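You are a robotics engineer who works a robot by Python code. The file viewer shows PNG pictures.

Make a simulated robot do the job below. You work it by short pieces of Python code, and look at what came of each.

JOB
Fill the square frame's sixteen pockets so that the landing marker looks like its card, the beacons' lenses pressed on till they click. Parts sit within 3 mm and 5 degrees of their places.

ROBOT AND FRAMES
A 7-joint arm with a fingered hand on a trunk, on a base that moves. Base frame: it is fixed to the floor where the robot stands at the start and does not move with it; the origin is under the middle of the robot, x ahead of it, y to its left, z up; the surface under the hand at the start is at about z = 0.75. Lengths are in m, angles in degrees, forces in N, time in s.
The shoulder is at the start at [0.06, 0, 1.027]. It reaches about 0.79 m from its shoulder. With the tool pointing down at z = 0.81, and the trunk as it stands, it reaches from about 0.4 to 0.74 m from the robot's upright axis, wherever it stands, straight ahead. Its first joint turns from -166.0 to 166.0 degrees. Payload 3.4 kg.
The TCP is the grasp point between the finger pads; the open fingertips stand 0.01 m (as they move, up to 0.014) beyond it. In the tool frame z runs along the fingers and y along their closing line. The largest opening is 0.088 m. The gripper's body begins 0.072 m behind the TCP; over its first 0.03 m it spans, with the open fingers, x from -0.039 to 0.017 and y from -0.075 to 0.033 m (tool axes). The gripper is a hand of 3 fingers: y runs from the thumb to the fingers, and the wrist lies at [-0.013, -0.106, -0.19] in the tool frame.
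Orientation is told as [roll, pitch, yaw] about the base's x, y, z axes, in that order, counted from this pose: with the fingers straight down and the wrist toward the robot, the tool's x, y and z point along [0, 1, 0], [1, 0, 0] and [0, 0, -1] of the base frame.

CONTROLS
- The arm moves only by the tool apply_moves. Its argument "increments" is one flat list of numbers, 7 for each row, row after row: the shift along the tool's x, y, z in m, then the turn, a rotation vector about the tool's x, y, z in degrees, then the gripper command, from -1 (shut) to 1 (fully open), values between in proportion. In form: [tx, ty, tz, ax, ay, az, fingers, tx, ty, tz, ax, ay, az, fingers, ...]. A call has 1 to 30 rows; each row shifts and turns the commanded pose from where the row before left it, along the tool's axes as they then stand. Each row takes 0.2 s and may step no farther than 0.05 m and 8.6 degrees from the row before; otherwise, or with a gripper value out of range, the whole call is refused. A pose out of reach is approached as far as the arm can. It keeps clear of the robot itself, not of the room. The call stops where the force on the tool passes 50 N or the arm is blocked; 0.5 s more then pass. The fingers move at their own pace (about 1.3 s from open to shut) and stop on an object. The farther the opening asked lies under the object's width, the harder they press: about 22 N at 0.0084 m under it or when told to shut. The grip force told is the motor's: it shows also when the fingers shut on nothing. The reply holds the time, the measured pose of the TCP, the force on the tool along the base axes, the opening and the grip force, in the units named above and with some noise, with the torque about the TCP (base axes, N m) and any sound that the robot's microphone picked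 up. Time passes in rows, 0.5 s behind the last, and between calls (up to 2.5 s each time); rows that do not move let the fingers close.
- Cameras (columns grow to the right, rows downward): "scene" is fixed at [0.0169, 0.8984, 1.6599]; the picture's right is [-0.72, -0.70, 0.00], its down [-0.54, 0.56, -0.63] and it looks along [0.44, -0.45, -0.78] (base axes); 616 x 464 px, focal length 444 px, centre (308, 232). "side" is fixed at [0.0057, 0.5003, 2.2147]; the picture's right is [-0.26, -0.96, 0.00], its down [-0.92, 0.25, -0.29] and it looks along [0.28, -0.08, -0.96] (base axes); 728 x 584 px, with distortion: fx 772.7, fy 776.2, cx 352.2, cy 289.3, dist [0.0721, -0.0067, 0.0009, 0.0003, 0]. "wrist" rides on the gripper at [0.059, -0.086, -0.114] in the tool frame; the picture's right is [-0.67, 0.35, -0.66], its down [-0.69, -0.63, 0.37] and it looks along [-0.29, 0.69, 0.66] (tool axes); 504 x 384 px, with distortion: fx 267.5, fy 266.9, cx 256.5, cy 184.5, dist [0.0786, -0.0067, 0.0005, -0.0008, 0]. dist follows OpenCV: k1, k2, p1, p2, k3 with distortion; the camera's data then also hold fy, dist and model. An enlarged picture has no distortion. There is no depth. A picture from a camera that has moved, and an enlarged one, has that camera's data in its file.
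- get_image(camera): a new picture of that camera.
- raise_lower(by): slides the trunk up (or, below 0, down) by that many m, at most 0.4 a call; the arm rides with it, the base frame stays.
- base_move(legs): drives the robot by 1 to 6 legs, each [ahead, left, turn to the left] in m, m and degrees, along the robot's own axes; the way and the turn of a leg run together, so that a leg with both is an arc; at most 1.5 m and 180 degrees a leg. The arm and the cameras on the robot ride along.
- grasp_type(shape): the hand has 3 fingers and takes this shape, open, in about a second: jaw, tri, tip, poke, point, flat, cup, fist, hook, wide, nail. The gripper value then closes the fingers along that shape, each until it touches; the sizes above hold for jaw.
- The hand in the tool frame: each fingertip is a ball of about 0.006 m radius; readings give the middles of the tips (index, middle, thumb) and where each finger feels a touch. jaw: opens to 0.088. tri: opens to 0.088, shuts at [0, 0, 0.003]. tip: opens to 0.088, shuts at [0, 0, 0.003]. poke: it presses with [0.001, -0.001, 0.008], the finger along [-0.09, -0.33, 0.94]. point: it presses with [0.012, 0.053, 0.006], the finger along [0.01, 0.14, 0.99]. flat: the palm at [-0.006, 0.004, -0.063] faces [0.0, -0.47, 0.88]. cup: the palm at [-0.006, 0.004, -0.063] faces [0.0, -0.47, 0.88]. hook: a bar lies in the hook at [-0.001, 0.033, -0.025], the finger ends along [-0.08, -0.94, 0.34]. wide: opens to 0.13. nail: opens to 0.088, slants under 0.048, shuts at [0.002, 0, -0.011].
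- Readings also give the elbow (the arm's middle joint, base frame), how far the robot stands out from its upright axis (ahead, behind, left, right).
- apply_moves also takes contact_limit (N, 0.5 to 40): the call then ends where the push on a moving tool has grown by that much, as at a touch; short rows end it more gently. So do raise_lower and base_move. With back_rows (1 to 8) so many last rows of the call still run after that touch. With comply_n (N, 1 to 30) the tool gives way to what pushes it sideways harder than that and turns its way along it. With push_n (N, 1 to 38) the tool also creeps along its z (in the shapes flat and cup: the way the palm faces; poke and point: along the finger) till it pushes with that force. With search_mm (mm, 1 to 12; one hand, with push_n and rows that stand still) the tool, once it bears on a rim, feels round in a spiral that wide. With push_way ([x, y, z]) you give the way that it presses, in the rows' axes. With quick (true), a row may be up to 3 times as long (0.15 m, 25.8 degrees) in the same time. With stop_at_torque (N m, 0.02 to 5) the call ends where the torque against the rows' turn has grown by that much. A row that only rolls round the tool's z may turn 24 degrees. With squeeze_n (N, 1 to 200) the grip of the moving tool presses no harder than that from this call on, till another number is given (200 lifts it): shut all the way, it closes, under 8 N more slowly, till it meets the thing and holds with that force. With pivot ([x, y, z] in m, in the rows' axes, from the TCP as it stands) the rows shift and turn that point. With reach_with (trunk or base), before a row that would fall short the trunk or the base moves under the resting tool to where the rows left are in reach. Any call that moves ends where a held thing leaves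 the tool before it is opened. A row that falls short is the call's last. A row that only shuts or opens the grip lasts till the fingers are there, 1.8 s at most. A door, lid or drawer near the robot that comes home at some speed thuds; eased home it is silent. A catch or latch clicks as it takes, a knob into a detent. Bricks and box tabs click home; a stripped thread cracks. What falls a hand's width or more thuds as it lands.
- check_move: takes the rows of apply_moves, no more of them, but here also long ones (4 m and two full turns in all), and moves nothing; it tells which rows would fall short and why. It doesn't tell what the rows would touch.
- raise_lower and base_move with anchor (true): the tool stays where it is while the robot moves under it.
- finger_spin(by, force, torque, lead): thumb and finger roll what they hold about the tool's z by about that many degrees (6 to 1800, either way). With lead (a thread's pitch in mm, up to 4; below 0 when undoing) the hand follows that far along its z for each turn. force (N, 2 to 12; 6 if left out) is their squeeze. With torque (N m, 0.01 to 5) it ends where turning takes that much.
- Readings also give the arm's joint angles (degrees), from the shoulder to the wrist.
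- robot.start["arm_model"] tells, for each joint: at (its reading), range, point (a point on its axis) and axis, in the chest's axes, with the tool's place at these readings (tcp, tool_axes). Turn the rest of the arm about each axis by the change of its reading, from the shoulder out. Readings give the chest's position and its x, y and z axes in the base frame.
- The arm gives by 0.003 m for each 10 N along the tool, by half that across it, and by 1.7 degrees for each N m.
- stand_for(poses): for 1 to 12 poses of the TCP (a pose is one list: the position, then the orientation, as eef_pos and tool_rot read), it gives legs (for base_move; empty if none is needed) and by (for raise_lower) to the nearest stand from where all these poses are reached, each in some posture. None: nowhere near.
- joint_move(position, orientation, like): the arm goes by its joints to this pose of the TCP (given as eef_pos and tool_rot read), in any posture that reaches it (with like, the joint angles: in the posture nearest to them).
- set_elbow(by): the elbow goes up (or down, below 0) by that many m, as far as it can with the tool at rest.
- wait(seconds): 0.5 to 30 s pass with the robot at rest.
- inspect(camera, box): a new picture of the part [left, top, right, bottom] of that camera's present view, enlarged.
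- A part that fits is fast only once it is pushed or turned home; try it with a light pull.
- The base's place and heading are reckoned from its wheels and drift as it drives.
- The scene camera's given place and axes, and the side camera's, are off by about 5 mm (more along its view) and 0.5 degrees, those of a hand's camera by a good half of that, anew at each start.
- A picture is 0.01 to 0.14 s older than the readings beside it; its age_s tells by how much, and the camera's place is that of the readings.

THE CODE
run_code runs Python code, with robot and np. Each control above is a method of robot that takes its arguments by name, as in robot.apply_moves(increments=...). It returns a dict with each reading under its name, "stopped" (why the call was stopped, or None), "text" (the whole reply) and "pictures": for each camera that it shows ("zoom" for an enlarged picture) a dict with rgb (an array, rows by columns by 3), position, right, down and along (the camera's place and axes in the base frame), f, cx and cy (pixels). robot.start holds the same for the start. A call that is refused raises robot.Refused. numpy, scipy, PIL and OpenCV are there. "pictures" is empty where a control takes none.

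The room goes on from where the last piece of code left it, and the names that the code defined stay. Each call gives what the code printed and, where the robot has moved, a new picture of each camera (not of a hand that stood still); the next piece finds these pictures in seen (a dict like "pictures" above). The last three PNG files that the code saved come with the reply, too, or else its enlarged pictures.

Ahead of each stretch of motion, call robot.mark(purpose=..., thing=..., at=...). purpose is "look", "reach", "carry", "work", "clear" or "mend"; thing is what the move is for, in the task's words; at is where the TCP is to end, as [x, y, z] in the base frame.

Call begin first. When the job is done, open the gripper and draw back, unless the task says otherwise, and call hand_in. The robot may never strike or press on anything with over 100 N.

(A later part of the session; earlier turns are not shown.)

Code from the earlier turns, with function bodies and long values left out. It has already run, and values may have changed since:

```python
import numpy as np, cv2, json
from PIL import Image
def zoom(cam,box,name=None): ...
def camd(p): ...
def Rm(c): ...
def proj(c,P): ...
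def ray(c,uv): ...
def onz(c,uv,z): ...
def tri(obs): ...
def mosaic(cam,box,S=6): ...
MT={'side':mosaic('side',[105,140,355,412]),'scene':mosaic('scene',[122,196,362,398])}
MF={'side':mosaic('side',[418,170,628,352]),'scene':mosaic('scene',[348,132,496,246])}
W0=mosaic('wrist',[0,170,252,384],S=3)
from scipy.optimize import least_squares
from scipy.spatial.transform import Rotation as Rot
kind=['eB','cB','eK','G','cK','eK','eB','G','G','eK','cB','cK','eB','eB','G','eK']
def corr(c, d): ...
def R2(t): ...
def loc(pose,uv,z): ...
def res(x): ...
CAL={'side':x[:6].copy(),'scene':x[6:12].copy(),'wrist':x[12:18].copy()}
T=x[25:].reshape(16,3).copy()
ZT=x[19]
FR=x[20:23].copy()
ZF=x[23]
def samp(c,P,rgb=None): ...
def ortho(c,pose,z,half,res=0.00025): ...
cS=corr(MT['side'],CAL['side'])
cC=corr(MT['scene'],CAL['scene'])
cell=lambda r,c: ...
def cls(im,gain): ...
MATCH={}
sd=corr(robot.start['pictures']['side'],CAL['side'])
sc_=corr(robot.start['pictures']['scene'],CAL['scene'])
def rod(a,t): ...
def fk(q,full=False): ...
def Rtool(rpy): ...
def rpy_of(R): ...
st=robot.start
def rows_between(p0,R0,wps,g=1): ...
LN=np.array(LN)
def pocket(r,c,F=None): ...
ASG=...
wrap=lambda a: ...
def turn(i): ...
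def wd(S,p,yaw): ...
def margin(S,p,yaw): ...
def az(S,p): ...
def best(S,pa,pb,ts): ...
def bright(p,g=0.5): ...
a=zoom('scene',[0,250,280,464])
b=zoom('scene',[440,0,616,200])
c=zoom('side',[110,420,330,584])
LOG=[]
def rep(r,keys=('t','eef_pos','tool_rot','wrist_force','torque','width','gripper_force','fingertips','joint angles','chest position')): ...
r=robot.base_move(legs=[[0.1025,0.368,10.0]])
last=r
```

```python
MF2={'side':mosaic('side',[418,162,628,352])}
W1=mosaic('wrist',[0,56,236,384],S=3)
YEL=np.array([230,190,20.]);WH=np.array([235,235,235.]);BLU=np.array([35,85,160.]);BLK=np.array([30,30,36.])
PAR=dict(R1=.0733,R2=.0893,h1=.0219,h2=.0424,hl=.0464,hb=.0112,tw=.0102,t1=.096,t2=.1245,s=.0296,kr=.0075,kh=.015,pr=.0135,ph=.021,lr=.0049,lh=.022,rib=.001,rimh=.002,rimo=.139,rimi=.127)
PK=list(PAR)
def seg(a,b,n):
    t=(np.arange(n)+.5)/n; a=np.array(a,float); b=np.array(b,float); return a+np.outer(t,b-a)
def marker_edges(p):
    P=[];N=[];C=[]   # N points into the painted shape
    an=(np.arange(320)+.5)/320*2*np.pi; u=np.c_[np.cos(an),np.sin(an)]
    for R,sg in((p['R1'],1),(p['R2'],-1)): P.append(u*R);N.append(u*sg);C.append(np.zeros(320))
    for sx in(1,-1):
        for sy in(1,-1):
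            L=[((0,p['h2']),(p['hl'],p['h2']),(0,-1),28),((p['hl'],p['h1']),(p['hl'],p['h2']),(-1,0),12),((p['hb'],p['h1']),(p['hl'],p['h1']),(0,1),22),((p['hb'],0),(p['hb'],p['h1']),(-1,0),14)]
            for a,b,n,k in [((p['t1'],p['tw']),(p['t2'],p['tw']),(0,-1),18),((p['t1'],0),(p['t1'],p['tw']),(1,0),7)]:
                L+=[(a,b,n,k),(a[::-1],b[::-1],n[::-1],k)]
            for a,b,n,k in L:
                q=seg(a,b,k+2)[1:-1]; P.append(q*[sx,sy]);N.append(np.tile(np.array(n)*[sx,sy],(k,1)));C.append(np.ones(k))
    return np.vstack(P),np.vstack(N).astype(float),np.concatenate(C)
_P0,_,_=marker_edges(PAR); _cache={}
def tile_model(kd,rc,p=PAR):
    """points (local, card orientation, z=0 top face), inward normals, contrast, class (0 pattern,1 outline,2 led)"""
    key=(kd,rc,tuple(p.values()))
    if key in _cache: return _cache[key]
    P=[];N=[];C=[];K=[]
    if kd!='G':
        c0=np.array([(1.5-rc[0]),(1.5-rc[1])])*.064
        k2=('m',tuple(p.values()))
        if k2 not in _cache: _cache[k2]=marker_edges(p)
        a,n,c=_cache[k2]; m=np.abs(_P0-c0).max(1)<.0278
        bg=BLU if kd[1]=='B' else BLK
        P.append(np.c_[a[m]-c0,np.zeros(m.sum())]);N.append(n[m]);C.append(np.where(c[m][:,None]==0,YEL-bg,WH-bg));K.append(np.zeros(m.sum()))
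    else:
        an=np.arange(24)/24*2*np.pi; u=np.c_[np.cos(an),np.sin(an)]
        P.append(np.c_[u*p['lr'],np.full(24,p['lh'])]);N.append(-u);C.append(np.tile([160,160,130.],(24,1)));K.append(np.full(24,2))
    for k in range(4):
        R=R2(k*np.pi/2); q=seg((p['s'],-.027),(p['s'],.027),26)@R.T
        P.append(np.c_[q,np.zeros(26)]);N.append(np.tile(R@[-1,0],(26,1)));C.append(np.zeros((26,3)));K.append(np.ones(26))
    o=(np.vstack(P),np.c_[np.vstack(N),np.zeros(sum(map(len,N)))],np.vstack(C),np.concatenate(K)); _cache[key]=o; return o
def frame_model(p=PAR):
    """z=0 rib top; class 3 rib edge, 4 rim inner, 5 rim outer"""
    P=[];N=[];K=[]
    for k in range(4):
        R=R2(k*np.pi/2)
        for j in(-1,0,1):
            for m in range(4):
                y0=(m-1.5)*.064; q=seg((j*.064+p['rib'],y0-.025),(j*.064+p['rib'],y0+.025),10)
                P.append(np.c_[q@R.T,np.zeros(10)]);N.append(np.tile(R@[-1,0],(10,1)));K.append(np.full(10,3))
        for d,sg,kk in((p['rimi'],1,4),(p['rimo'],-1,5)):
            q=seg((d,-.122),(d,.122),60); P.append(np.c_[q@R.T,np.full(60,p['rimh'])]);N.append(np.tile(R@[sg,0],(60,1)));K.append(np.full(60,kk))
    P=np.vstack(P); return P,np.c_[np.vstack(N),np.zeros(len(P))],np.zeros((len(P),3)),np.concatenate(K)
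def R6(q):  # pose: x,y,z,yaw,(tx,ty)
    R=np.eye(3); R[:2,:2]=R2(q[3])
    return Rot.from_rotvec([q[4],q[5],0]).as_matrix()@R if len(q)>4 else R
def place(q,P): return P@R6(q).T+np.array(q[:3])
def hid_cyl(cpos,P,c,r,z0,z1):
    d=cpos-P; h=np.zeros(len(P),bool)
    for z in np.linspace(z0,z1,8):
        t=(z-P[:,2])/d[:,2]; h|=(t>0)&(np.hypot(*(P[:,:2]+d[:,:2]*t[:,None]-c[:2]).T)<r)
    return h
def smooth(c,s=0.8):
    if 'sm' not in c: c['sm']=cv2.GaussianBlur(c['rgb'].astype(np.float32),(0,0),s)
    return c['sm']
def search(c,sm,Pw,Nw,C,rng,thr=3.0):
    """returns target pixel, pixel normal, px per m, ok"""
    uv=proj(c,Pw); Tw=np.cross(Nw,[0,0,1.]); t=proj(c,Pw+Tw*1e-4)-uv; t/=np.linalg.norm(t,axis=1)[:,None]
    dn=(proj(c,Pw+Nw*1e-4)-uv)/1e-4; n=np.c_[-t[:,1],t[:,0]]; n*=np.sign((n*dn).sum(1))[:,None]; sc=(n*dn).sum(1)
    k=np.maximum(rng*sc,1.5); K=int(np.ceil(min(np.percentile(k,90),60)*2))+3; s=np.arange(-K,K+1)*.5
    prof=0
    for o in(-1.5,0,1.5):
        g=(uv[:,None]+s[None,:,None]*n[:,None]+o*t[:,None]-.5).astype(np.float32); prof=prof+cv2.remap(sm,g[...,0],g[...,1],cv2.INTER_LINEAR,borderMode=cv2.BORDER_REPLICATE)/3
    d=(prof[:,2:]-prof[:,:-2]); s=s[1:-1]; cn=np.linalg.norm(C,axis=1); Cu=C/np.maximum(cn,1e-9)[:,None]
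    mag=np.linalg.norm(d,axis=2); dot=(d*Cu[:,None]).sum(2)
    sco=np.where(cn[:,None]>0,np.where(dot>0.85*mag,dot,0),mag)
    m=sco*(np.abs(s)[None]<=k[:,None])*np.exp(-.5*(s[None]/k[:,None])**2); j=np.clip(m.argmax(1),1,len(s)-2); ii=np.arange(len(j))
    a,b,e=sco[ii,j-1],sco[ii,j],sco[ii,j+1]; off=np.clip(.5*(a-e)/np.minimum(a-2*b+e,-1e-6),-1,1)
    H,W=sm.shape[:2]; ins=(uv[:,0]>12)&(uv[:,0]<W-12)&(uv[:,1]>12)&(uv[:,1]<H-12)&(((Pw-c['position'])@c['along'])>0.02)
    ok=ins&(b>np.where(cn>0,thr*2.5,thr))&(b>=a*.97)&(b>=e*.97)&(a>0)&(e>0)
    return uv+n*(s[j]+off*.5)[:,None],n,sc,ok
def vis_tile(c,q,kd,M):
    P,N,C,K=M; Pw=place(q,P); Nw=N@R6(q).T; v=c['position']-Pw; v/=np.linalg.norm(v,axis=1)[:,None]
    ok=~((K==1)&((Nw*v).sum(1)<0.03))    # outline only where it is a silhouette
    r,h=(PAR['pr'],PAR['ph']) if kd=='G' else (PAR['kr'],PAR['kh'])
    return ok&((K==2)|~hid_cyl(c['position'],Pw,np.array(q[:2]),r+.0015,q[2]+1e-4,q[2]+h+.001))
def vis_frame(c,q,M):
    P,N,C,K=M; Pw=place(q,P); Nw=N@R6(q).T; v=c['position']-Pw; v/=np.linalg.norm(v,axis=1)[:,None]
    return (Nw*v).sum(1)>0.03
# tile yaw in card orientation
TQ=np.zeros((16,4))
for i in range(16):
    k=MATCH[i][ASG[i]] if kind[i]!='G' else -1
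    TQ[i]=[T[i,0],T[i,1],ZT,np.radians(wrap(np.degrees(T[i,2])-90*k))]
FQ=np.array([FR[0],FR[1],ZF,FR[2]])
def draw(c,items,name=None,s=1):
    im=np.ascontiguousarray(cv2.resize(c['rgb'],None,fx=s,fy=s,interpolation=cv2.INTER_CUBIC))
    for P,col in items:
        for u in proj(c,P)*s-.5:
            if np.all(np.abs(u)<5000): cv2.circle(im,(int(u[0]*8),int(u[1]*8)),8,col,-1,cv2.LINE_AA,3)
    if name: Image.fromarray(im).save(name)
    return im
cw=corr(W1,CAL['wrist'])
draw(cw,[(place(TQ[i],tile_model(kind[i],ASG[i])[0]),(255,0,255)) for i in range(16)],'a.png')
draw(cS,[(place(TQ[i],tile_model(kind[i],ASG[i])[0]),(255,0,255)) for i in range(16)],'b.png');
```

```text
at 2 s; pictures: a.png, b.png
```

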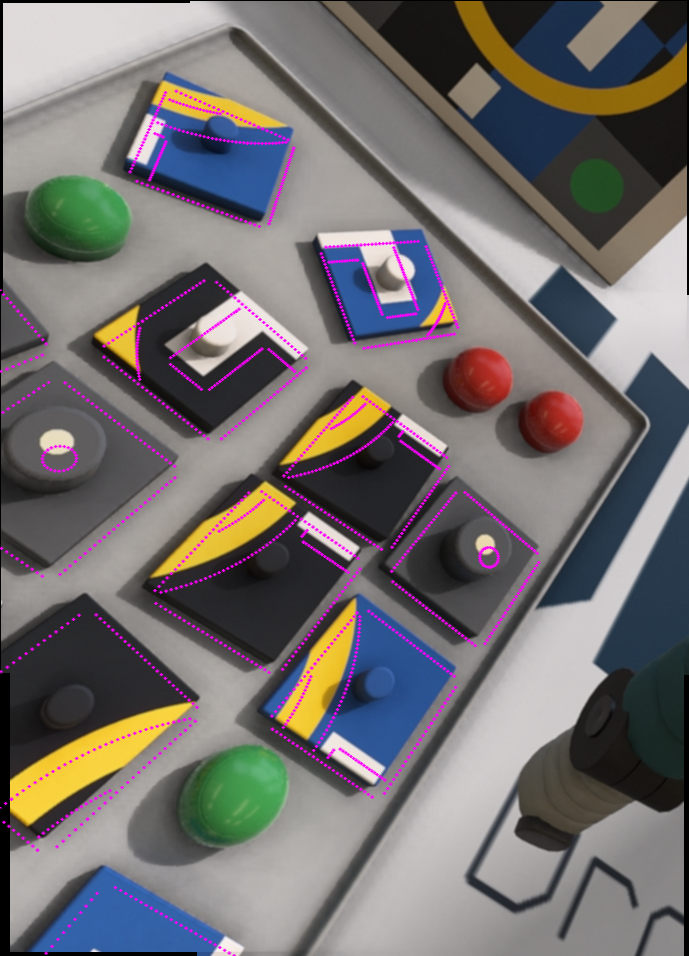

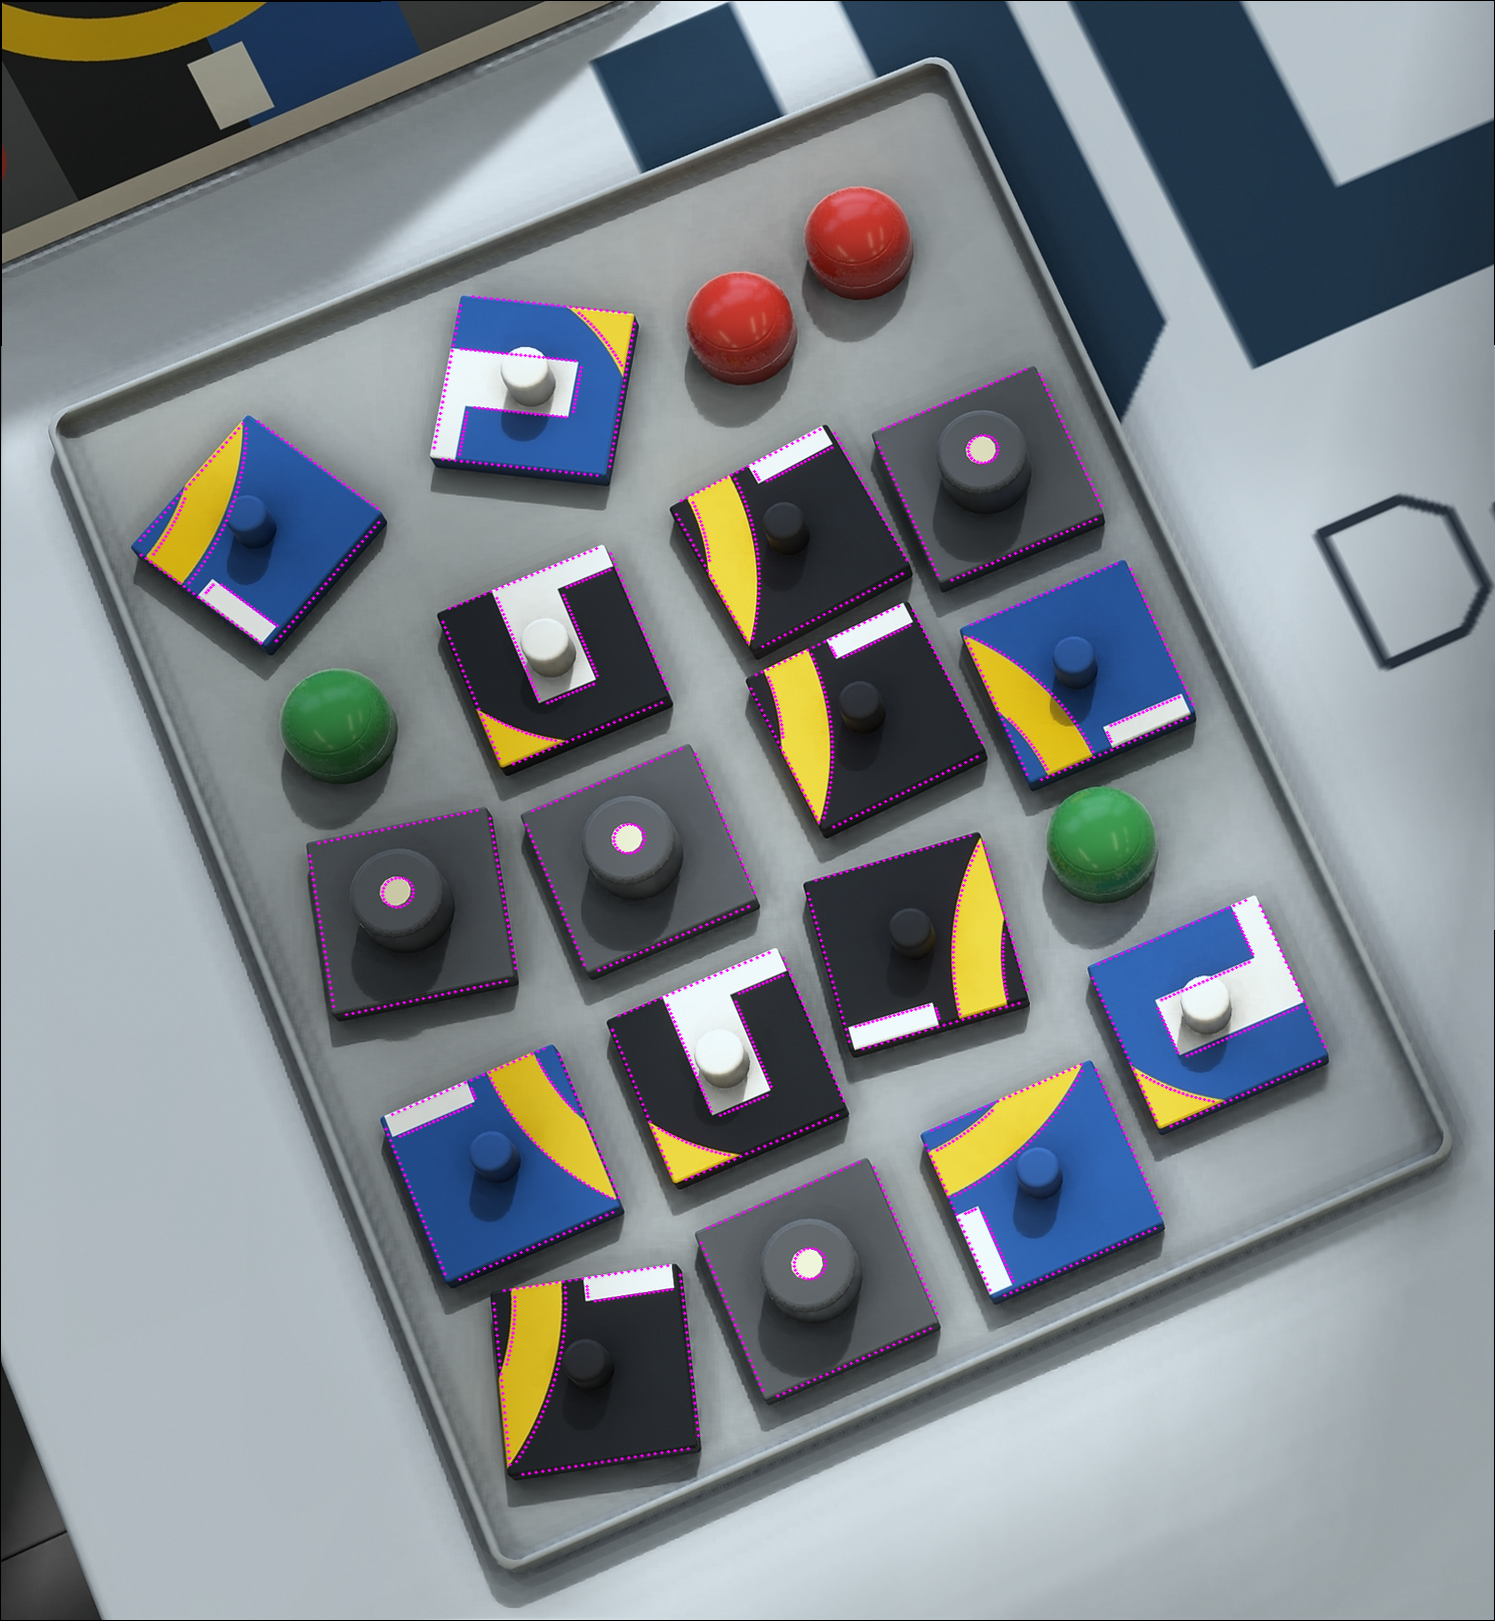

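```python
PAR['oz']=-0.0003
_tm=tile_model
def tile_model(kd,rc,p=None):
    p=PAR if p is None else p
    P,N,C,K=_tm(kd,rc,p); P=P.copy(); P[K==1,2]=p['oz']; return P,N,C,K
def frame_meas(c,sm,q,rng,mask=None):
    M=frame_model(PAR); P,N,C,K=M; Pw=place(q,P); Nw=N@R6(q).T; sil=vis_frame(c,q,M)
    C=np.where((~sil)[:,None],np.array([1,1,1.]),0)
    u,n,sc,ok=search(c,sm,Pw,Nw,C,rng,thr=1.5)
    return u,n,sc,ok
FP=['R1','R2','h1','h2','hl','hb','tw','t1','s','oz','lr','lh','rib','rimh','rimo','rimi']
def ba_fixed(rng):
    global TQ,FQ
    obs=[]
    for cn,m in MT.items():
        c=corr(m,CAL[cn])
        for i in range(16):
            M=tile_model(kind[i],ASG[i]); u,n,sc,ok=search(c,smooth(m),place(TQ[i],M[0]),M[1]@R6(TQ[i]).T,M[2],rng); ok&=vis_tile(c,TQ[i],kind[i],M)
            obs.append((cn,m,i,u[ok],n[ok],ok))
    for cn,m in (('side',MF2['side']),('scene',MF['scene'])):
        u,n,sc,ok=frame_meas(corr(m,CAL[cn]),smooth(m),FQ,rng); obs.append((cn,m,-1,u[ok],n[ok],ok))
    def un(x):
        p=dict(PAR); p.update(zip(FP,x[17+48:])); t=np.c_[x[17:65].reshape(16,3)[:,:2],np.full(16,x[16]),x[17:65].reshape(16,3)[:,2]]
        return {'side':x[:6],'scene':x[6:12]},x[12:16],t,p
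    def f(x):
        cal,fq,t,p=un(x); r=[]; cc_={}
        for cn,m,i,u,n,ok in obs:
            if id(m) not in cc_: cc_[id(m)]=corr(m,cal[cn])
            P=place(fq,frame_model(p)[0][ok]) if i<0 else place(t[i],tile_model(kind[i],ASG[i],p)[0][ok])
            r.append(((proj(cc_[id(m)],P)-u)*n).sum(1))
        sg=np.array([.004,.004,.008,.006,.006,.006])*3
        return np.concatenate(r+[x[:6]/sg,x[6:12]/sg,[(x[16]-0.7633)/1e-4]])
    x0=np.r_[CAL['side'],CAL['scene'],FQ,TQ[0,2],TQ[:,[0,1,3]].ravel(),[PAR[k] for k in FP]]
    s=least_squares(f,x0,x_scale=0.001,loss='soft_l1',f_scale=0.3,max_nfev=12); _cache.clear()
    cal,FQ,TQ,p=un(s.x); PAR.update(p); CAL.update(cal); print(rng,len(s.fun),np.median(np.abs(s.fun)),np.percentile(np.abs(s.fun),90))
import time; t_=time.time()
ba_fixed(0.0015); ba_fixed(0.0008)
print(time.time()-t_,{k:round(v*1000,2) for k,v in PAR.items()},CAL,FQ,np.degrees(FQ[3]),sep='\n'); print(np.c_[TQ[:,:3],np.degrees(TQ[:,3])])
cS=corr(MT['side'],CAL['side']); cC=corr(MT['scene'],CAL['scene'])
draw(corr(MF['scene'],CAL['scene']),[(place(FQ,frame_model()[0]),(255,0,255))],'a.png',1.6);
```

```text
0.0015 4763 0.31237482750119266 1.0681574973493964
0.0008 5025 0.09059621536055067 0.27634534187669973
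19.711793899536133
{'R1': np.float64(72.91), 'R2': np.float64(88.99), 'h1': np.float64(21.86), 'h2': np.float64(42.11), 'hl': np.float64(46.12), 'hb': np.float64(11.1), 'tw': np.float64(10.07), 't1': np.float64(95.93), 't2': 124.5, 's': np.float64(29.85), 'kr': 7.5, 'kh': 15.0, 'pr': 13.5, 'ph': 21.0, 'lr': np.float64(4.86), 'lh': np.float64(20.59), 'rib': np.float64(1.37), 'rimh': np.float64(2.04), 'rimo': np.float64(138.29), 'rimi': np.float64(126.62), 'oz': np.float64(-0.71)}
{'side': array([ 0.0053,  0.0055,  0.0025, -0.0004, -0.0009, -0.0027]), 'scene': array([ 0.0072,  0.0017,  0.0031, -0.0034, -0.0114,  0.0004]), 'wrist': array([ 0.0027,  0.0023, -0.0026, -0.0018,  0.0012, -0.0021])}
[0.4053 0.0456 0.7689 0.1831]
10.488384796315584
[[   0.6512    0.7441    0.7631   38.2772]
 [   0.6785    0.6444    0.7631   68.387 ]
 [   0.6026    0.5724    0.7631  105.5674]
 [   0.6074    0.5034    0.7631    9.4936]
 [   0.5819    0.6576    0.7631    9.5653]
 [   0.5347    0.5621    0.7631   12.6314]
 [   0.5316    0.4908    0.7631    9.5185]
 [   0.5058    0.6447    0.7631    9.4847]
 [   0.5076    0.7204    0.7631   -2.7469]
 [   0.4547    0.5638    0.7631   92.2107]
 [   0.407     0.4775    0.7631   99.1393]
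 [   0.4299    0.6322    0.7631 -170.4136]
 [   0.4171    0.709     0.7631   99.5451]
 [   0.3668    0.5424    0.7631   99.5373]
 [   0.3539    0.6193    0.7631    9.4382]
 [   0.3436    0.6939    0.7631  173.9495]]
at 2 s; pictures: a.png
```

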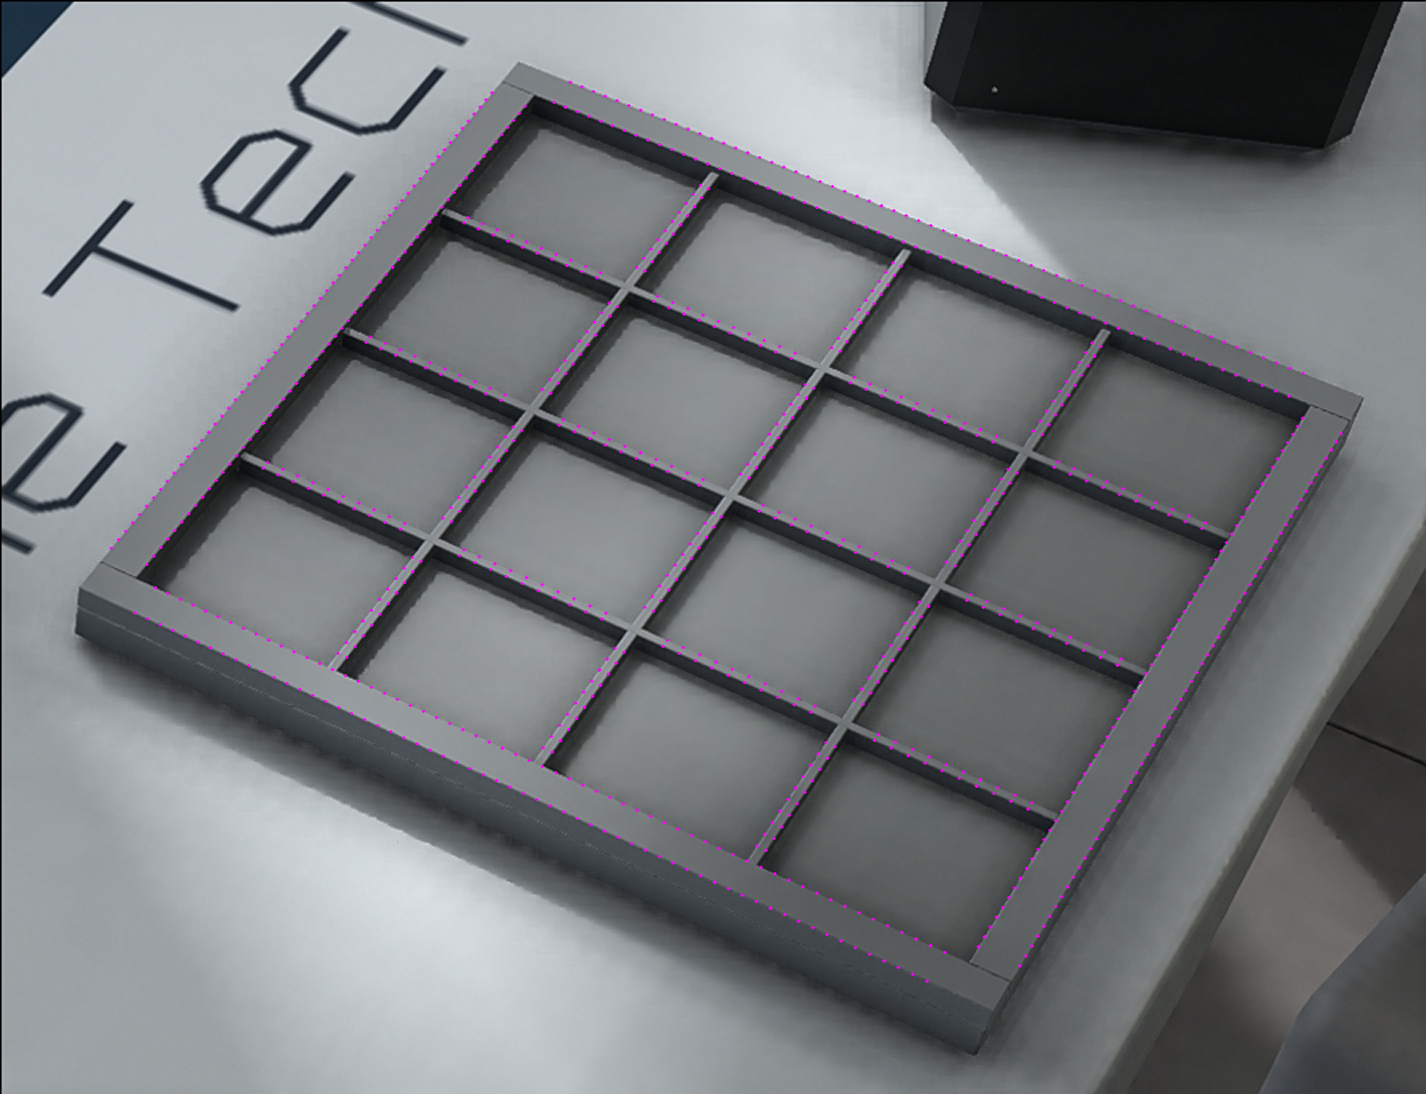

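```python
INTRAY=set(range(16)); PLACED={}
def cam_pose(c): 
    u,_,vt=np.linalg.svd(Rm(c)); return np.array(c['position'],float),(u@vt).T
def with_pose(c,p,R):
    o=dict(c); o.update(position=p,right=R[:,0],down=R[:,1],along=R[:,2]); return o
def scene_meas(c,sm,rng,mask=None,frame=True,skip=(),extra=None):
    Ps=[];Us=[];Ns=[];Ss=[]
    def keep(Pw,u,n,sc,ok):
        if mask is not None:
            uv=np.clip(proj(c,Pw),0,[mask.shape[1]-1,mask.shape[0]-1]).astype(int); ok=ok&~mask[uv[:,1],uv[:,0]]
        if extra is not None: ok=ok&~extra(c,Pw)
        Ps.append(Pw[ok]);Us.append(u[ok]);Ns.append(n[ok]);Ss.append(sc[ok])
    def inview(q):
        d=np.array(q[:3])-c['position']
        if d@c['along']<0.03: return False
        uv=proj(c,[q[:3]])[0]; mg=0.05*c['f']/(d@c['along']); return -mg<uv[0]<sm.shape[1]+mg and -mg<uv[1]<sm.shape[0]+mg
    for i in INTRAY:
        if i in skip or not inview(TQ[i]): continue
        M=tile_model(kind[i],ASG[i]); Pw=place(TQ[i],M[0]); u,n,sc,ok=search(c,sm,Pw,M[1]@R6(TQ[i]).T,M[2],rng); keep(Pw,u,n,sc,ok&vis_tile(c,TQ[i],kind[i],M))
    if frame and np.linalg.norm(c['position'][:2]-FQ[:2])<(0.33 if c['position'][2]<1.3 else 9):
        Pw=place(FQ,frame_model()[0]); u,n,sc,ok=frame_meas(c,sm,FQ,rng); keep(Pw,u,n,sc,ok)
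    return np.vstack(Ps),np.vstack(Us),np.vstack(Ns),np.concatenate(Ss)
def pnp(c,rngs=(.003,.0015,.0008,.0006),sg=(.003,.01),**kw):
    sm=smooth(c); c0=dict(c); d=np.zeros(6); sgv=np.r_[[sg[0]]*3,[sg[1]]*3]
    for rng in rngs:
        P,U,N,S=scene_meas(corr(c0,d),sm,rng,**kw)
        f=lambda d: np.r_[((proj(corr(c0,d),P)-U)*N).sum(1),d/sgv*.3]
        s=least_squares(f,d,x_scale=.001,loss='cauchy',f_scale=max(.4,rng*np.median(S)*.25)); d=s.x
    e=np.abs(s.fun[:-6]); return corr(c0,d),dict(n=len(e),inl=int((e<.7).sum()),med=round(float(np.median(e)),2),d=d)
smooth(W1)
Pk=np.array([place(TQ[7],np.array([[0,0,PAR['lh']]]))[0],place(TQ[3],np.array([[0,0,PAR['lh']]]))[0]])
cw=corr(W1,CAL['wrist']); sh=np.mean(Pk-onz(cw,[(57.5,441.5),(485.5,543.5)],Pk[0,2]),0); print(sh)
cw['position']=cw['position']+sh
cw,inf=pnp(cw); print(inf); print(cw['position'],W1['position'],np.degrees(Rot.from_matrix(cam_pose(cw)[1]@cam_pose(W1)[1].T).as_rotvec()))
draw(cw,[(place(TQ[i],tile_model(kind[i],ASG[i])[0]),(255,0,255)) for i in range(16)],'a.png',1.3)
# side elevations of lens, post and knob from the scene camera
def elev(c,p,half=0.03,z0=0.745,z1=0.805,res=0.0001):
    v=c['position'][:2]-p[:2]; v/=np.linalg.norm(v); t=np.array([-v[1],v[0]])
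    A,Z=np.meshgrid(np.arange(-half,half,res),np.arange(z1,z0,-res))
    return samp(c,np.dstack([p[0]+A*t[0],p[1]+A*t[1],Z]))
LN=np.array([tri([(cS,s_),(cC,c_)])[0] for s_,c_ in [((859,240),(602,162)),((741,325),(549,246)),((338,723),(387,633)),((1101,841),(1016,428))]]); print(LN)
Image.fromarray(np.hstack([elev(cC,LN[2],z0=.725,z1=.805),elev(cC,TQ[8],z0=.725,z1=.805),elev(cC,TQ[11],half=.02,z0=.725,z1=.805)])).save('b.png')
```

```text
[-0.0024 -0.0054  0.    ]
{'n': 889, 'inl': 869, 'med': 0.21, 'd': array([-0.002 , -0.0017, -0.0004, -0.0029,  0.0051, -0.0011])}
[0.4117 0.5599 1.163 ] [0.4164 0.5657 1.1609] [-0.4382 -0.089  -0.1859]
[[0.7027 0.5261 0.7619]
 [0.6817 0.5716 0.7627]
 [0.5775 0.7308 0.7611]
 [0.4721 0.4972 0.7622]]
at 2 s; pictures: a.png, b.png
```

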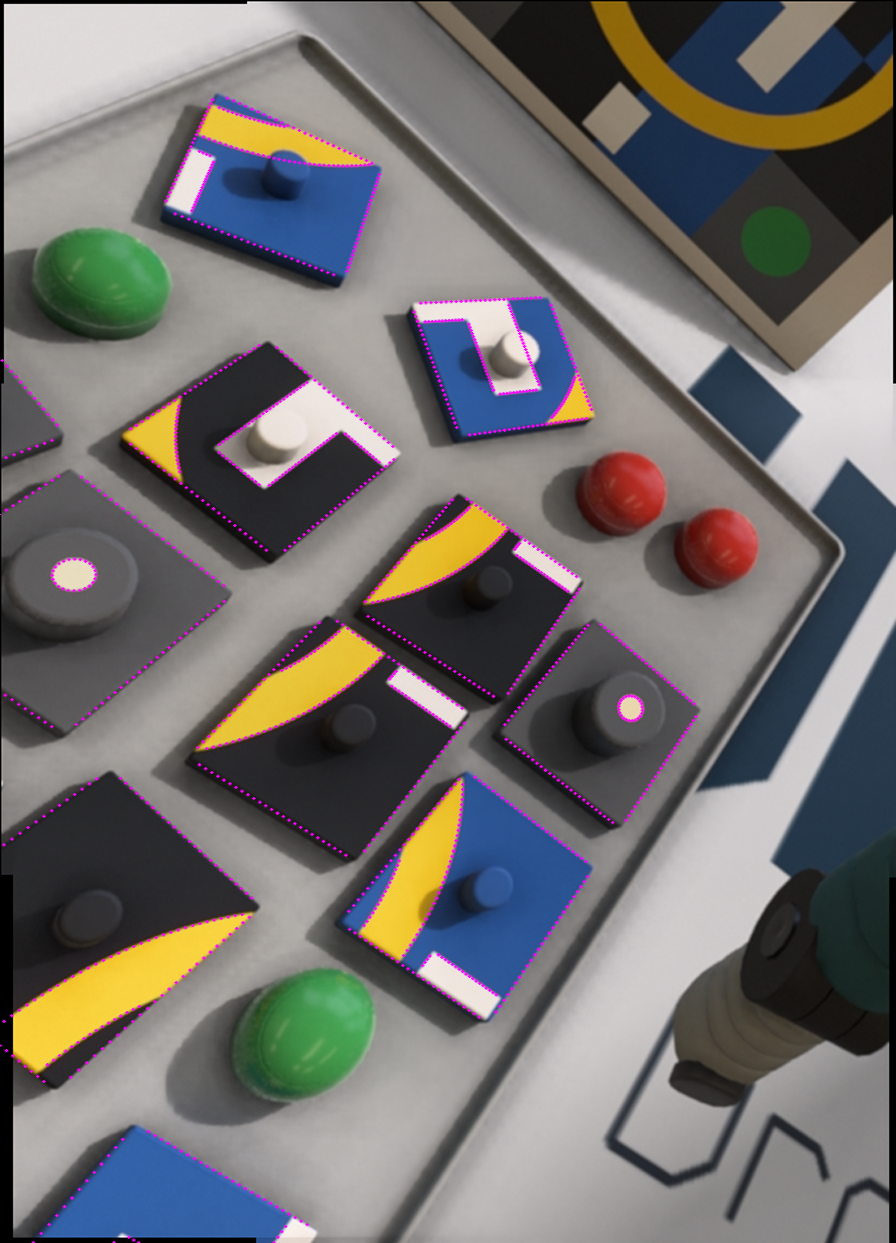

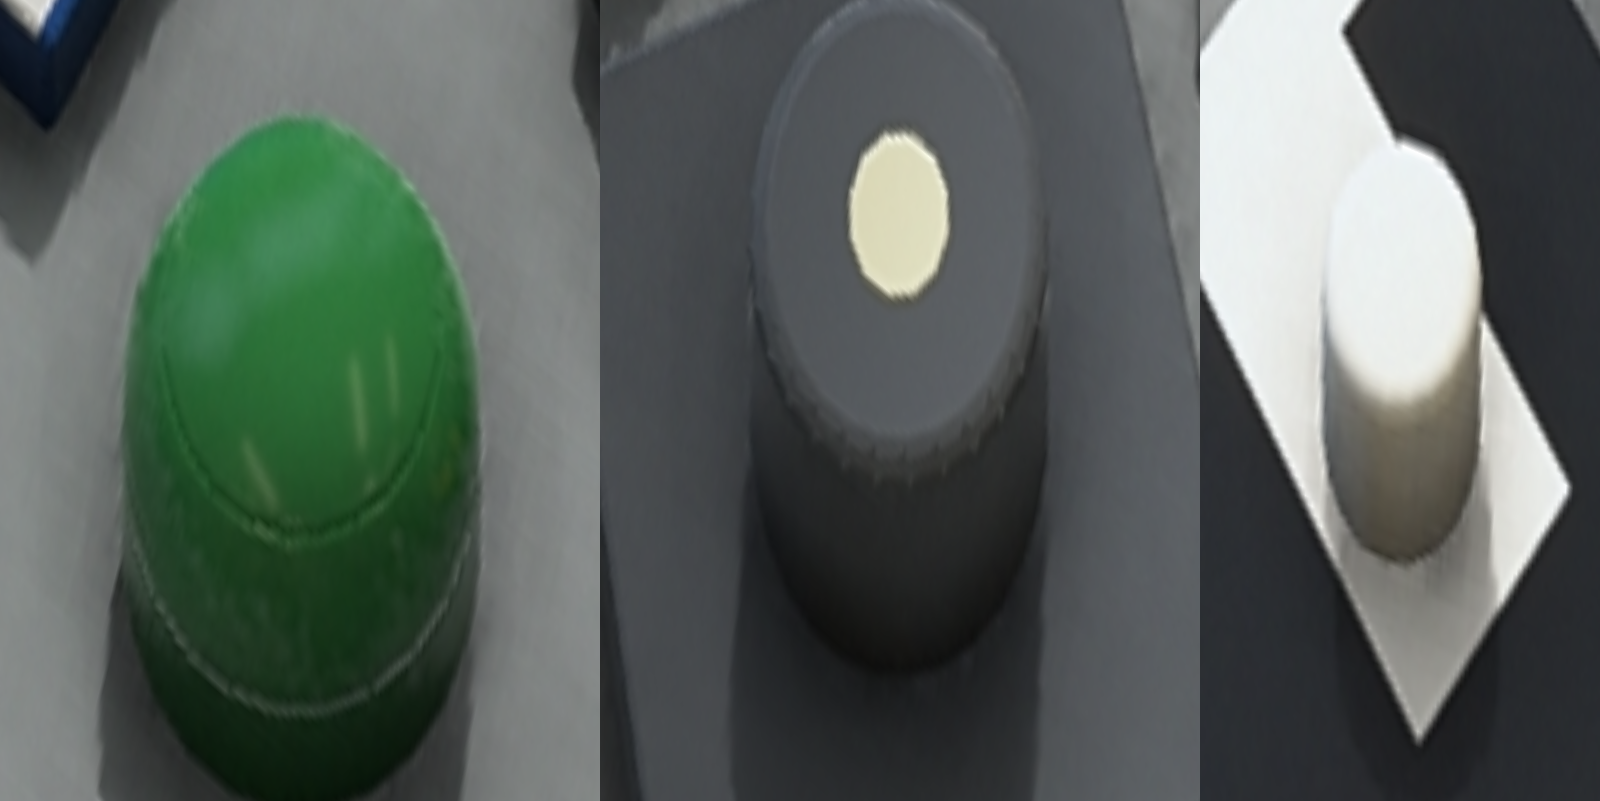

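```python
PAR['kr']=.008; PAR['pr']=.015; PAR['ph']=.020
def tips_w(r): return np.array(r['eef_pos'])+np.array(r['fingertips'])@Rtool(r['tool_rot']).T
def circ(c,P,rad,im,s=1,col=(255,0,255)):
    for p in np.atleast_2d(P):
        v=p-c['position']; v/=np.linalg.norm(v); e1=np.cross(v,[0,0,1]); e1/=np.linalg.norm(e1); e2=np.cross(v,e1); an=np.linspace(0,6.283,40)
        u=(proj(c,p+rad*(np.outer(np.cos(an),e1)+np.outer(np.sin(an),e2)))*s-.5)
        cv2.polylines(im,[np.int32(u*8)],True,col,1,cv2.LINE_AA,3)
    return im
za=zoom('wrist',[160,270,260,346]); zb=zoom('wrist',[235,140,335,216]); zs=zoom('scene',[222,130,325,207])
tw=tips_w(last)
ia=circ(za,tw,.006,bright(za,.7)); ib=circ(zb,tw,.006,bright(zb,.7))
Image.fromarray(np.hstack([ia,ib])).save('a.png')
off=cw['position']-W1['position']
Image.fromarray(circ(corr(zs,CAL['scene']),tw+off,.006,cv2.resize(bright(zs,.7),None,fx=2,fy=2,interpolation=cv2.INTER_CUBIC),2)).save('b.png')
Rt=Rtool(last['tool_rot']); pc,Rc=cam_pose(W1); MOUNT0=(Rt.T@(pc-last['eef_pos']),Rt.T@Rc); print(MOUNT0)
Rt=Rtool(st['tool_rot']); pc,Rc=cam_pose(W0); print(Rt.T@(pc-st['eef_pos']),Rt.T@Rc)
```

```text
(array([ 0.0589, -0.0864, -0.1145]), array([[-0.6709, -0.6843, -0.2856],
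       [ 0.3483, -0.6308,  0.6934],
       [-0.6547,  0.3657,  0.6616]]))
[ 0.0586 -0.0855 -0.1144] [[-0.6711 -0.6842 -0.2854]
 [ 0.3469 -0.63    0.6948]
 [-0.6552  0.3672  0.6602]]
at 2 s; pictures: a.png, b.png
```

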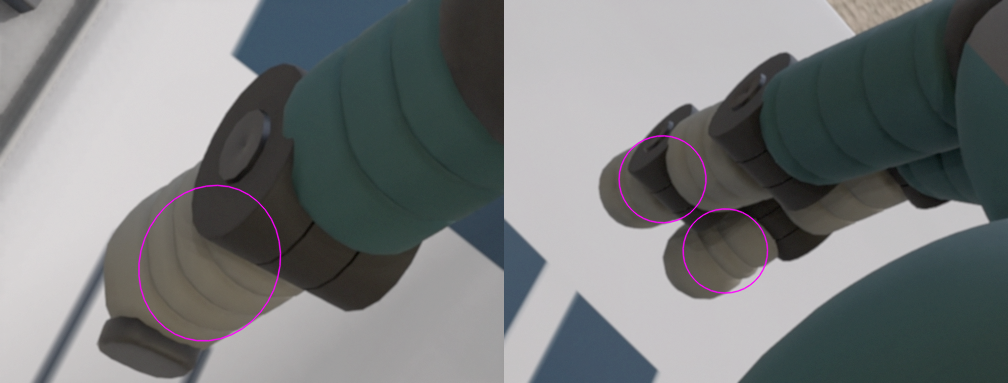

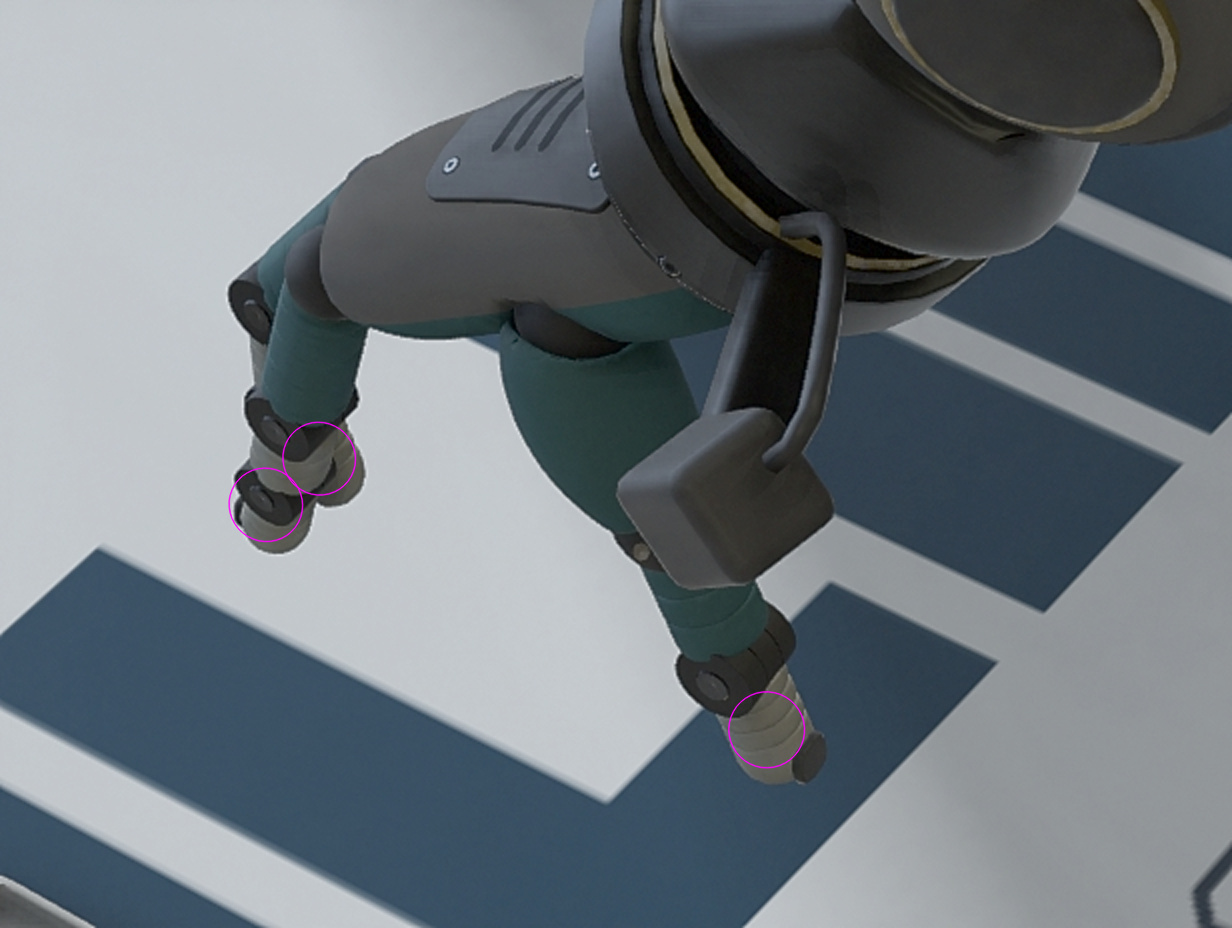

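```python
pw,Rw=cam_pose(cw); zA=with_pose(za,pw,Rw); zB=with_pose(zb,pw,Rw); zS=corr(zs,CAL['scene'])
tp=[]
for c_,u,v in ((zB,(138,185),(274,516)),(zB,(202,255),(329,470)),(zA,(177,275),(772,745))):
    P,e=tri([(c_,u),(zS,np.array(v)/2)]); tp.append(P); print(P,e)
tp=np.array(tp); print('map - robot',tp-tw)
MOUNT0=(np.array([0.05875,-0.08595,-0.11445]),Rot.from_matrix([MOUNT0[1],Rt.T@Rc]).mean().as_matrix())
def tool_from_pic(c):
    pc,Rc=cam_pose(c); Rt=Rc@MOUNT0[1].T; return pc-Rt@MOUNT0[0],Rt
pt,Rt=tool_from_pic(W1); print(pt,rpy_of(Rt))
tcp_map=(tp-np.array(last['fingertips'])@Rt.T).mean(0); print(tcp_map-pt,'mount',Rt.T@(pw-tcp_map))
SH=np.array([0.0716+0.0605*0.9852,0.3684+0.0605*0.1713,1.0276]); OFF=tcp_map-pt
SHm=SH+OFF
PLAN={}
for i in range(16):
    ts=[(np.degrees(FQ[3]-TQ[i,3])+240)%360-240] if kind[i]!='G' else [np.degrees(FQ[3]-TQ[i,3])-90*k for k in (0,1)]
    o=[]
    for t in ts:
        for y in range(-60,140,2):
            pa,pb=TQ[i,:2],pocket(*ASG[i],F=FQ[[0,1,3]]); ra,rb=y-az(SHm,pa),y+t-az(SHm,pb); m=min(margin(SHm,pa,y),margin(SHm,pb,y+t))
            o.append((min(m,0.06)*1000-0.004*(ra**2+rb**2)-0.03*abs(t),m,y,t,ra,rb))
    b=max(o); PLAN[i]=(b[2],b[3]); print(i,kind[i],ASG[i],'margin %.3f yaw %d turn %.0f rel %.0f %.0f'%b[1:])
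```

```text
[0.5533 0.53   1.0451] [np.float64(3.5060189079607074e-05), np.float64(3.5060189079585186e-05)]
[0.5555 0.5162 1.0448] [np.float64(6.614495106265712e-05), np.float64(6.614495106280663e-05)]
[0.4562 0.5084 1.0454] [np.float64(0.0003790945631368563), np.float64(0.00037909456313682354)]
map - robot [[-0.006  -0.0061  0.0003]
 [-0.0073 -0.0055  0.0016]
 [-0.0064 -0.0056  0.0002]]
[0.5114 0.5225 1.0467] [-0.0078 -0.1397  9.7996]
[-0.0059 -0.0058  0.0007] mount [ 0.0586 -0.0847 -0.1159]
0 eB (3, 2) margin 0.032 yaw 20 turn -28 rel -15 55
1 cB (2, 2) margin 0.060 yaw 14 turn -58 rel -12 11
2 eK (3, 1) margin 0.060 yaw 72 turn -95 rel 49 37
3 G (3, 0) margin 0.061 yaw 12 turn 1 rel -3 69
4 cK (2, 1) margin 0.094 yaw -10 turn 1 rel -42 42
5 eK (2, 3) margin 0.132 yaw -16 turn -2 rel -41 40
6 eB (1, 3) margin 0.098 yaw -18 turn 1 rel -34 35
7 G (3, 3) margin 0.127 yaw 30 turn -89 rel -6 6
8 G (0, 0) margin 0.077 yaw 44 turn -77 rel 2 -2
9 eK (0, 2) margin 0.061 yaw 54 turn -82 rel 24 14
10 cB (1, 1) margin 0.061 yaw 90 turn -89 rel 70 45
11 cK (1, 2) margin 0.112 yaw 86 turn -179 rel 46 -45
12 eB (0, 1) margin 0.106 yaw 50 turn -89 rel 1 -2
13 eB (2, 0) margin 0.058 yaw 106 turn -89 rel 71 63
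14 G (0, 3) margin 0.060 yaw -18 turn 1 rel -65 29
15 eK (1, 0) margin 0.062 yaw 80 turn -163 rel 24 -46
at 2 s; pictures: none, as the robot has not moved
```

```python
# map<->robot: p_map = Rz(a)(p_rob-C0)+C0+t ; true camera in the tool frame: MOUNT
C0=np.array([0.51,0.52,0.8]); M2R=np.r_[OFF,np.radians(-0.1)]
def Rz(a): R=np.eye(3); R[:2,:2]=R2(a); return R
def r2m(p,R=None):
    q=Rz(M2R[3])@(np.array(p)-C0)+C0+M2R[:3]; return q if R is None else (q,Rz(M2R[3])@R)
def m2r(p,R=None):
    q=Rz(-M2R[3])@(np.array(p)-C0-M2R[:3])+C0; return q if R is None else (q,Rz(-M2R[3])@R)
pm,Rm_=r2m(pt,Rt); MOUNT=(Rm_.T@(pw-pm),Rm_.T@Rw)
CMD=[pt.copy(),Rt.copy()]; GR=1.0
gv=lambda w: float(np.clip(w/0.044-1,-1,1))
WOFF=np.array([-0.013,-0.106,-0.19])
def sstep(x): x=np.clip(x,0,1); return x*x*(3-2*x)
def arc(pa,Ra,pb,Rb,zc,dyaw=None,up=0.02,down=0.015,v=0.046,v0=0.010,v1=0.007,acc=0.012):
    """flowing path: rise, swing round the shoulder at height zc, sink; robot frame"""
    ya,yb=rpy_of(Ra),rpy_of(Rb); dy=wrap(yb[2]-ya[2]) if dyaw is None else dyaw+wrap(yb[2]-ya[2]-dyaw)
    def pol(p,y): w=p[:2]+R2(np.radians(y))@[-0.106,-0.013]-SH[:2]; return np.array([np.hypot(*w),np.arctan2(w[1],w[0])])
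    A,B=pol(pa,ya[2]),pol(pb,ya[2]+dy); t=np.linspace(0,1,1500)
    L=np.linalg.norm(pb[:2]-pa[:2])+0.002*abs(dy); h1=abs(zc-pa[2]); h2=abs(zc-pb[2])
    if pa[2]>zc+0.03: s=sstep(t/0.88); z=pa[2]+(pb[2]-pa[2])*t
    else:
        tot=L+h1*2+h2*2+1e-9; ta,tb=h1*2/tot,1-h2*2/tot
        z=pa[2]+(zc-pa[2])*(1-(1-np.clip(t/max(ta,1e-6),0,1))**2)+(pb[2]-zc)*np.clip((t-tb)/max(1-tb,1e-6),0,1)**2
        s0=ta*(1-np.sqrt(max(0,1-up/max(h1,1e-6)))) if h1>1e-4 else 0; s1=1-(1-tb)*(1-np.sqrt(max(0,1-down/max(h2,1e-6)))) if h2>1e-4 else 1
        s=sstep((t-s0)/(s1-s0))
    y=ya[2]+dy*s; rr=A[0]+(B[0]-A[0])*s; an=A[1]+(B[1]-A[1])*s; yr=np.radians(y)
    rr=rr+np.maximum(0.30-rr,0)*np.sin(np.pi*s)**2*0.7
    P=np.c_[SH[0]+rr*np.cos(an)+0.106*np.cos(yr)-0.013*np.sin(yr),SH[1]+rr*np.sin(an)+0.106*np.sin(yr)+0.013*np.cos(yr),z]
    d=np.r_[0,np.cumsum(np.maximum(np.linalg.norm(np.diff(P,axis=0),axis=1),np.abs(np.diff(y))*v/8.0))]+t*1e-9
    n=2
    while True:
        k=np.arange(n); stp=np.minimum(np.minimum(v0+acc*k,v1+acc*k[::-1]),v)
        if stp.sum()>=d[-1]: break
        n+=1
    dd=np.cumsum(stp)/stp.sum()*d[-1]; ss=np.interp(dd,d,s); Pp=np.c_[[np.interp(dd,d,P[:,j]) for j in range(3)]].T
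    out=[(Pp[j],Rtool([ya[0]+(yb[0]-ya[0])*ss[j],ya[1]+(yb[1]-ya[1])*ss[j],ya[2]+dy*ss[j]])) for j in range(n)]
    out[-1]=(np.array(pb),Rb); return out
def mkrows(wps,gs):
    p0,R0=CMD; rows=[]
    for (p,R),g in zip(wps,np.broadcast_to(gs,len(wps))):
        rows.append([*(R0.T@(p-p0)),*np.degrees(Rot.from_matrix(R0.T@R).as_rotvec()),g]); p0,R0=p,R
    return np.array(rows,float)
def run(wps,gs,check=True,quiet=False,**kw):
    global last,GR
    rows=mkrows(wps,gs); assert len(rows)<=30,len(rows)
    if check:
        c=robot.check_move(increments=rows.ravel().tolist())
        assert 'every row is in reach' in c['text'],c['text']
    r=robot.apply_moves(increments=rows.ravel().tolist(),**kw); last=r; GR=float(rows[-1,6])
    w=r['pictures'].get('wrist') or robot.get_image(camera='wrist')['pictures']['wrist']
    p,R=tool_from_pic(w); r['pose']=(p,R)
    e=p-wps[-1][0]; er=np.degrees(Rot.from_matrix(R@wps[-1][1].T).as_rotvec())
    CMD[:]=[np.array(wps[-1][0]),wps[-1][1]] if r['stopped'] is None else [p,R]
    LOG.append(dict(cmd=wps[-1],pic=(p,R),r={k:v for k,v in r.items() if k!='pictures'}))
    if not quiet:
        rep({k:v for k,v in r.items() if k!='pose'},keys=('t','eef_pos','tool_rot','wrist_force','width','gripper_force','fingertips','joint angles'))
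        print('   rows',len(rows),'pic-cmd mm',np.round(e*1000,2),'deg',np.round(er,2),'chest z',r['chest position'][2])
    return r
KX=np.array([-0.0018,-0.001,0])   # knob axis in the tool frame (first guess)
def grasp_pose(i,h,kx=None):
    R=Rtool([0,0,PLAN[i][0]]); return m2r(TQ[i,:3]+[0,0,h]-R@(KX if kx is None else kx),R)
pb,Rb=grasp_pose(4,0.042)
w=arc(*CMD,pb,Rb,0.83); print(np.array([np.r_[p,rpy_of(R)] for p,R in w]))
robot.mark(purpose='reach',thing='black centre tile',at=grasp_pose(4,0.012)[0].tolist())
r=run(w,np.linspace(1,gv(0.032),len(w)+1)[1:].clip(-1,1) if False else gv(0.032))
```

```text
[[ 0.512   0.523   1.038  -0.0078 -0.139   9.704 ]
 [ 0.5166  0.5273  1.0199 -0.0075 -0.1336  8.9438]
 [ 0.5282  0.5392  0.9953 -0.0067 -0.1193  6.9235]
 [ 0.5458  0.5609  0.9665 -0.0053 -0.0952  3.5341]
 [ 0.5619  0.5863  0.9398 -0.0039 -0.0695 -0.0927]
 [ 0.5747  0.6136  0.9132 -0.0025 -0.044  -3.6939]
 [ 0.5836  0.6406  0.8848 -0.0011 -0.0204 -7.0241]
 [ 0.5882  0.6608  0.8536 -0.0002 -0.0035 -9.405 ]
 [ 0.5889  0.6651  0.8271  0.      0.     -9.9   ]
 [ 0.5889  0.6651  0.8105  0.      0.     -9.9   ]
 [ 0.5889  0.6651  0.8044  0.      0.     -9.9   ]]
stopped: None | t 5.3 | eef_pos [0.5875, 0.6656, 0.8034] | tool_rot [0.1, -0.1, -9.6] | wrist_force [-0.6, 1.2, -0.6] | width 0.0318 | gripper_force 0.1 | fingertips [[0.0055, 0.0218, 0.0036], [-0.0095, 0.0223, 0.0032], [0.0004, -0.0225, 0.0019]] | joint angles [-31.6, 45.3, -2.1, 89.1, -55.1, 32.3, 94.4]
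   extra: {"joints allow a turn about the tool's z of": [60.0, -130.0]}
   rows 11 pic-cmd mm [-0.08  1.62 -1.64] deg [-0.1  -0.19  0.31] chest z 1.0267
at 5 s; pictures: scene, wrist, side
```

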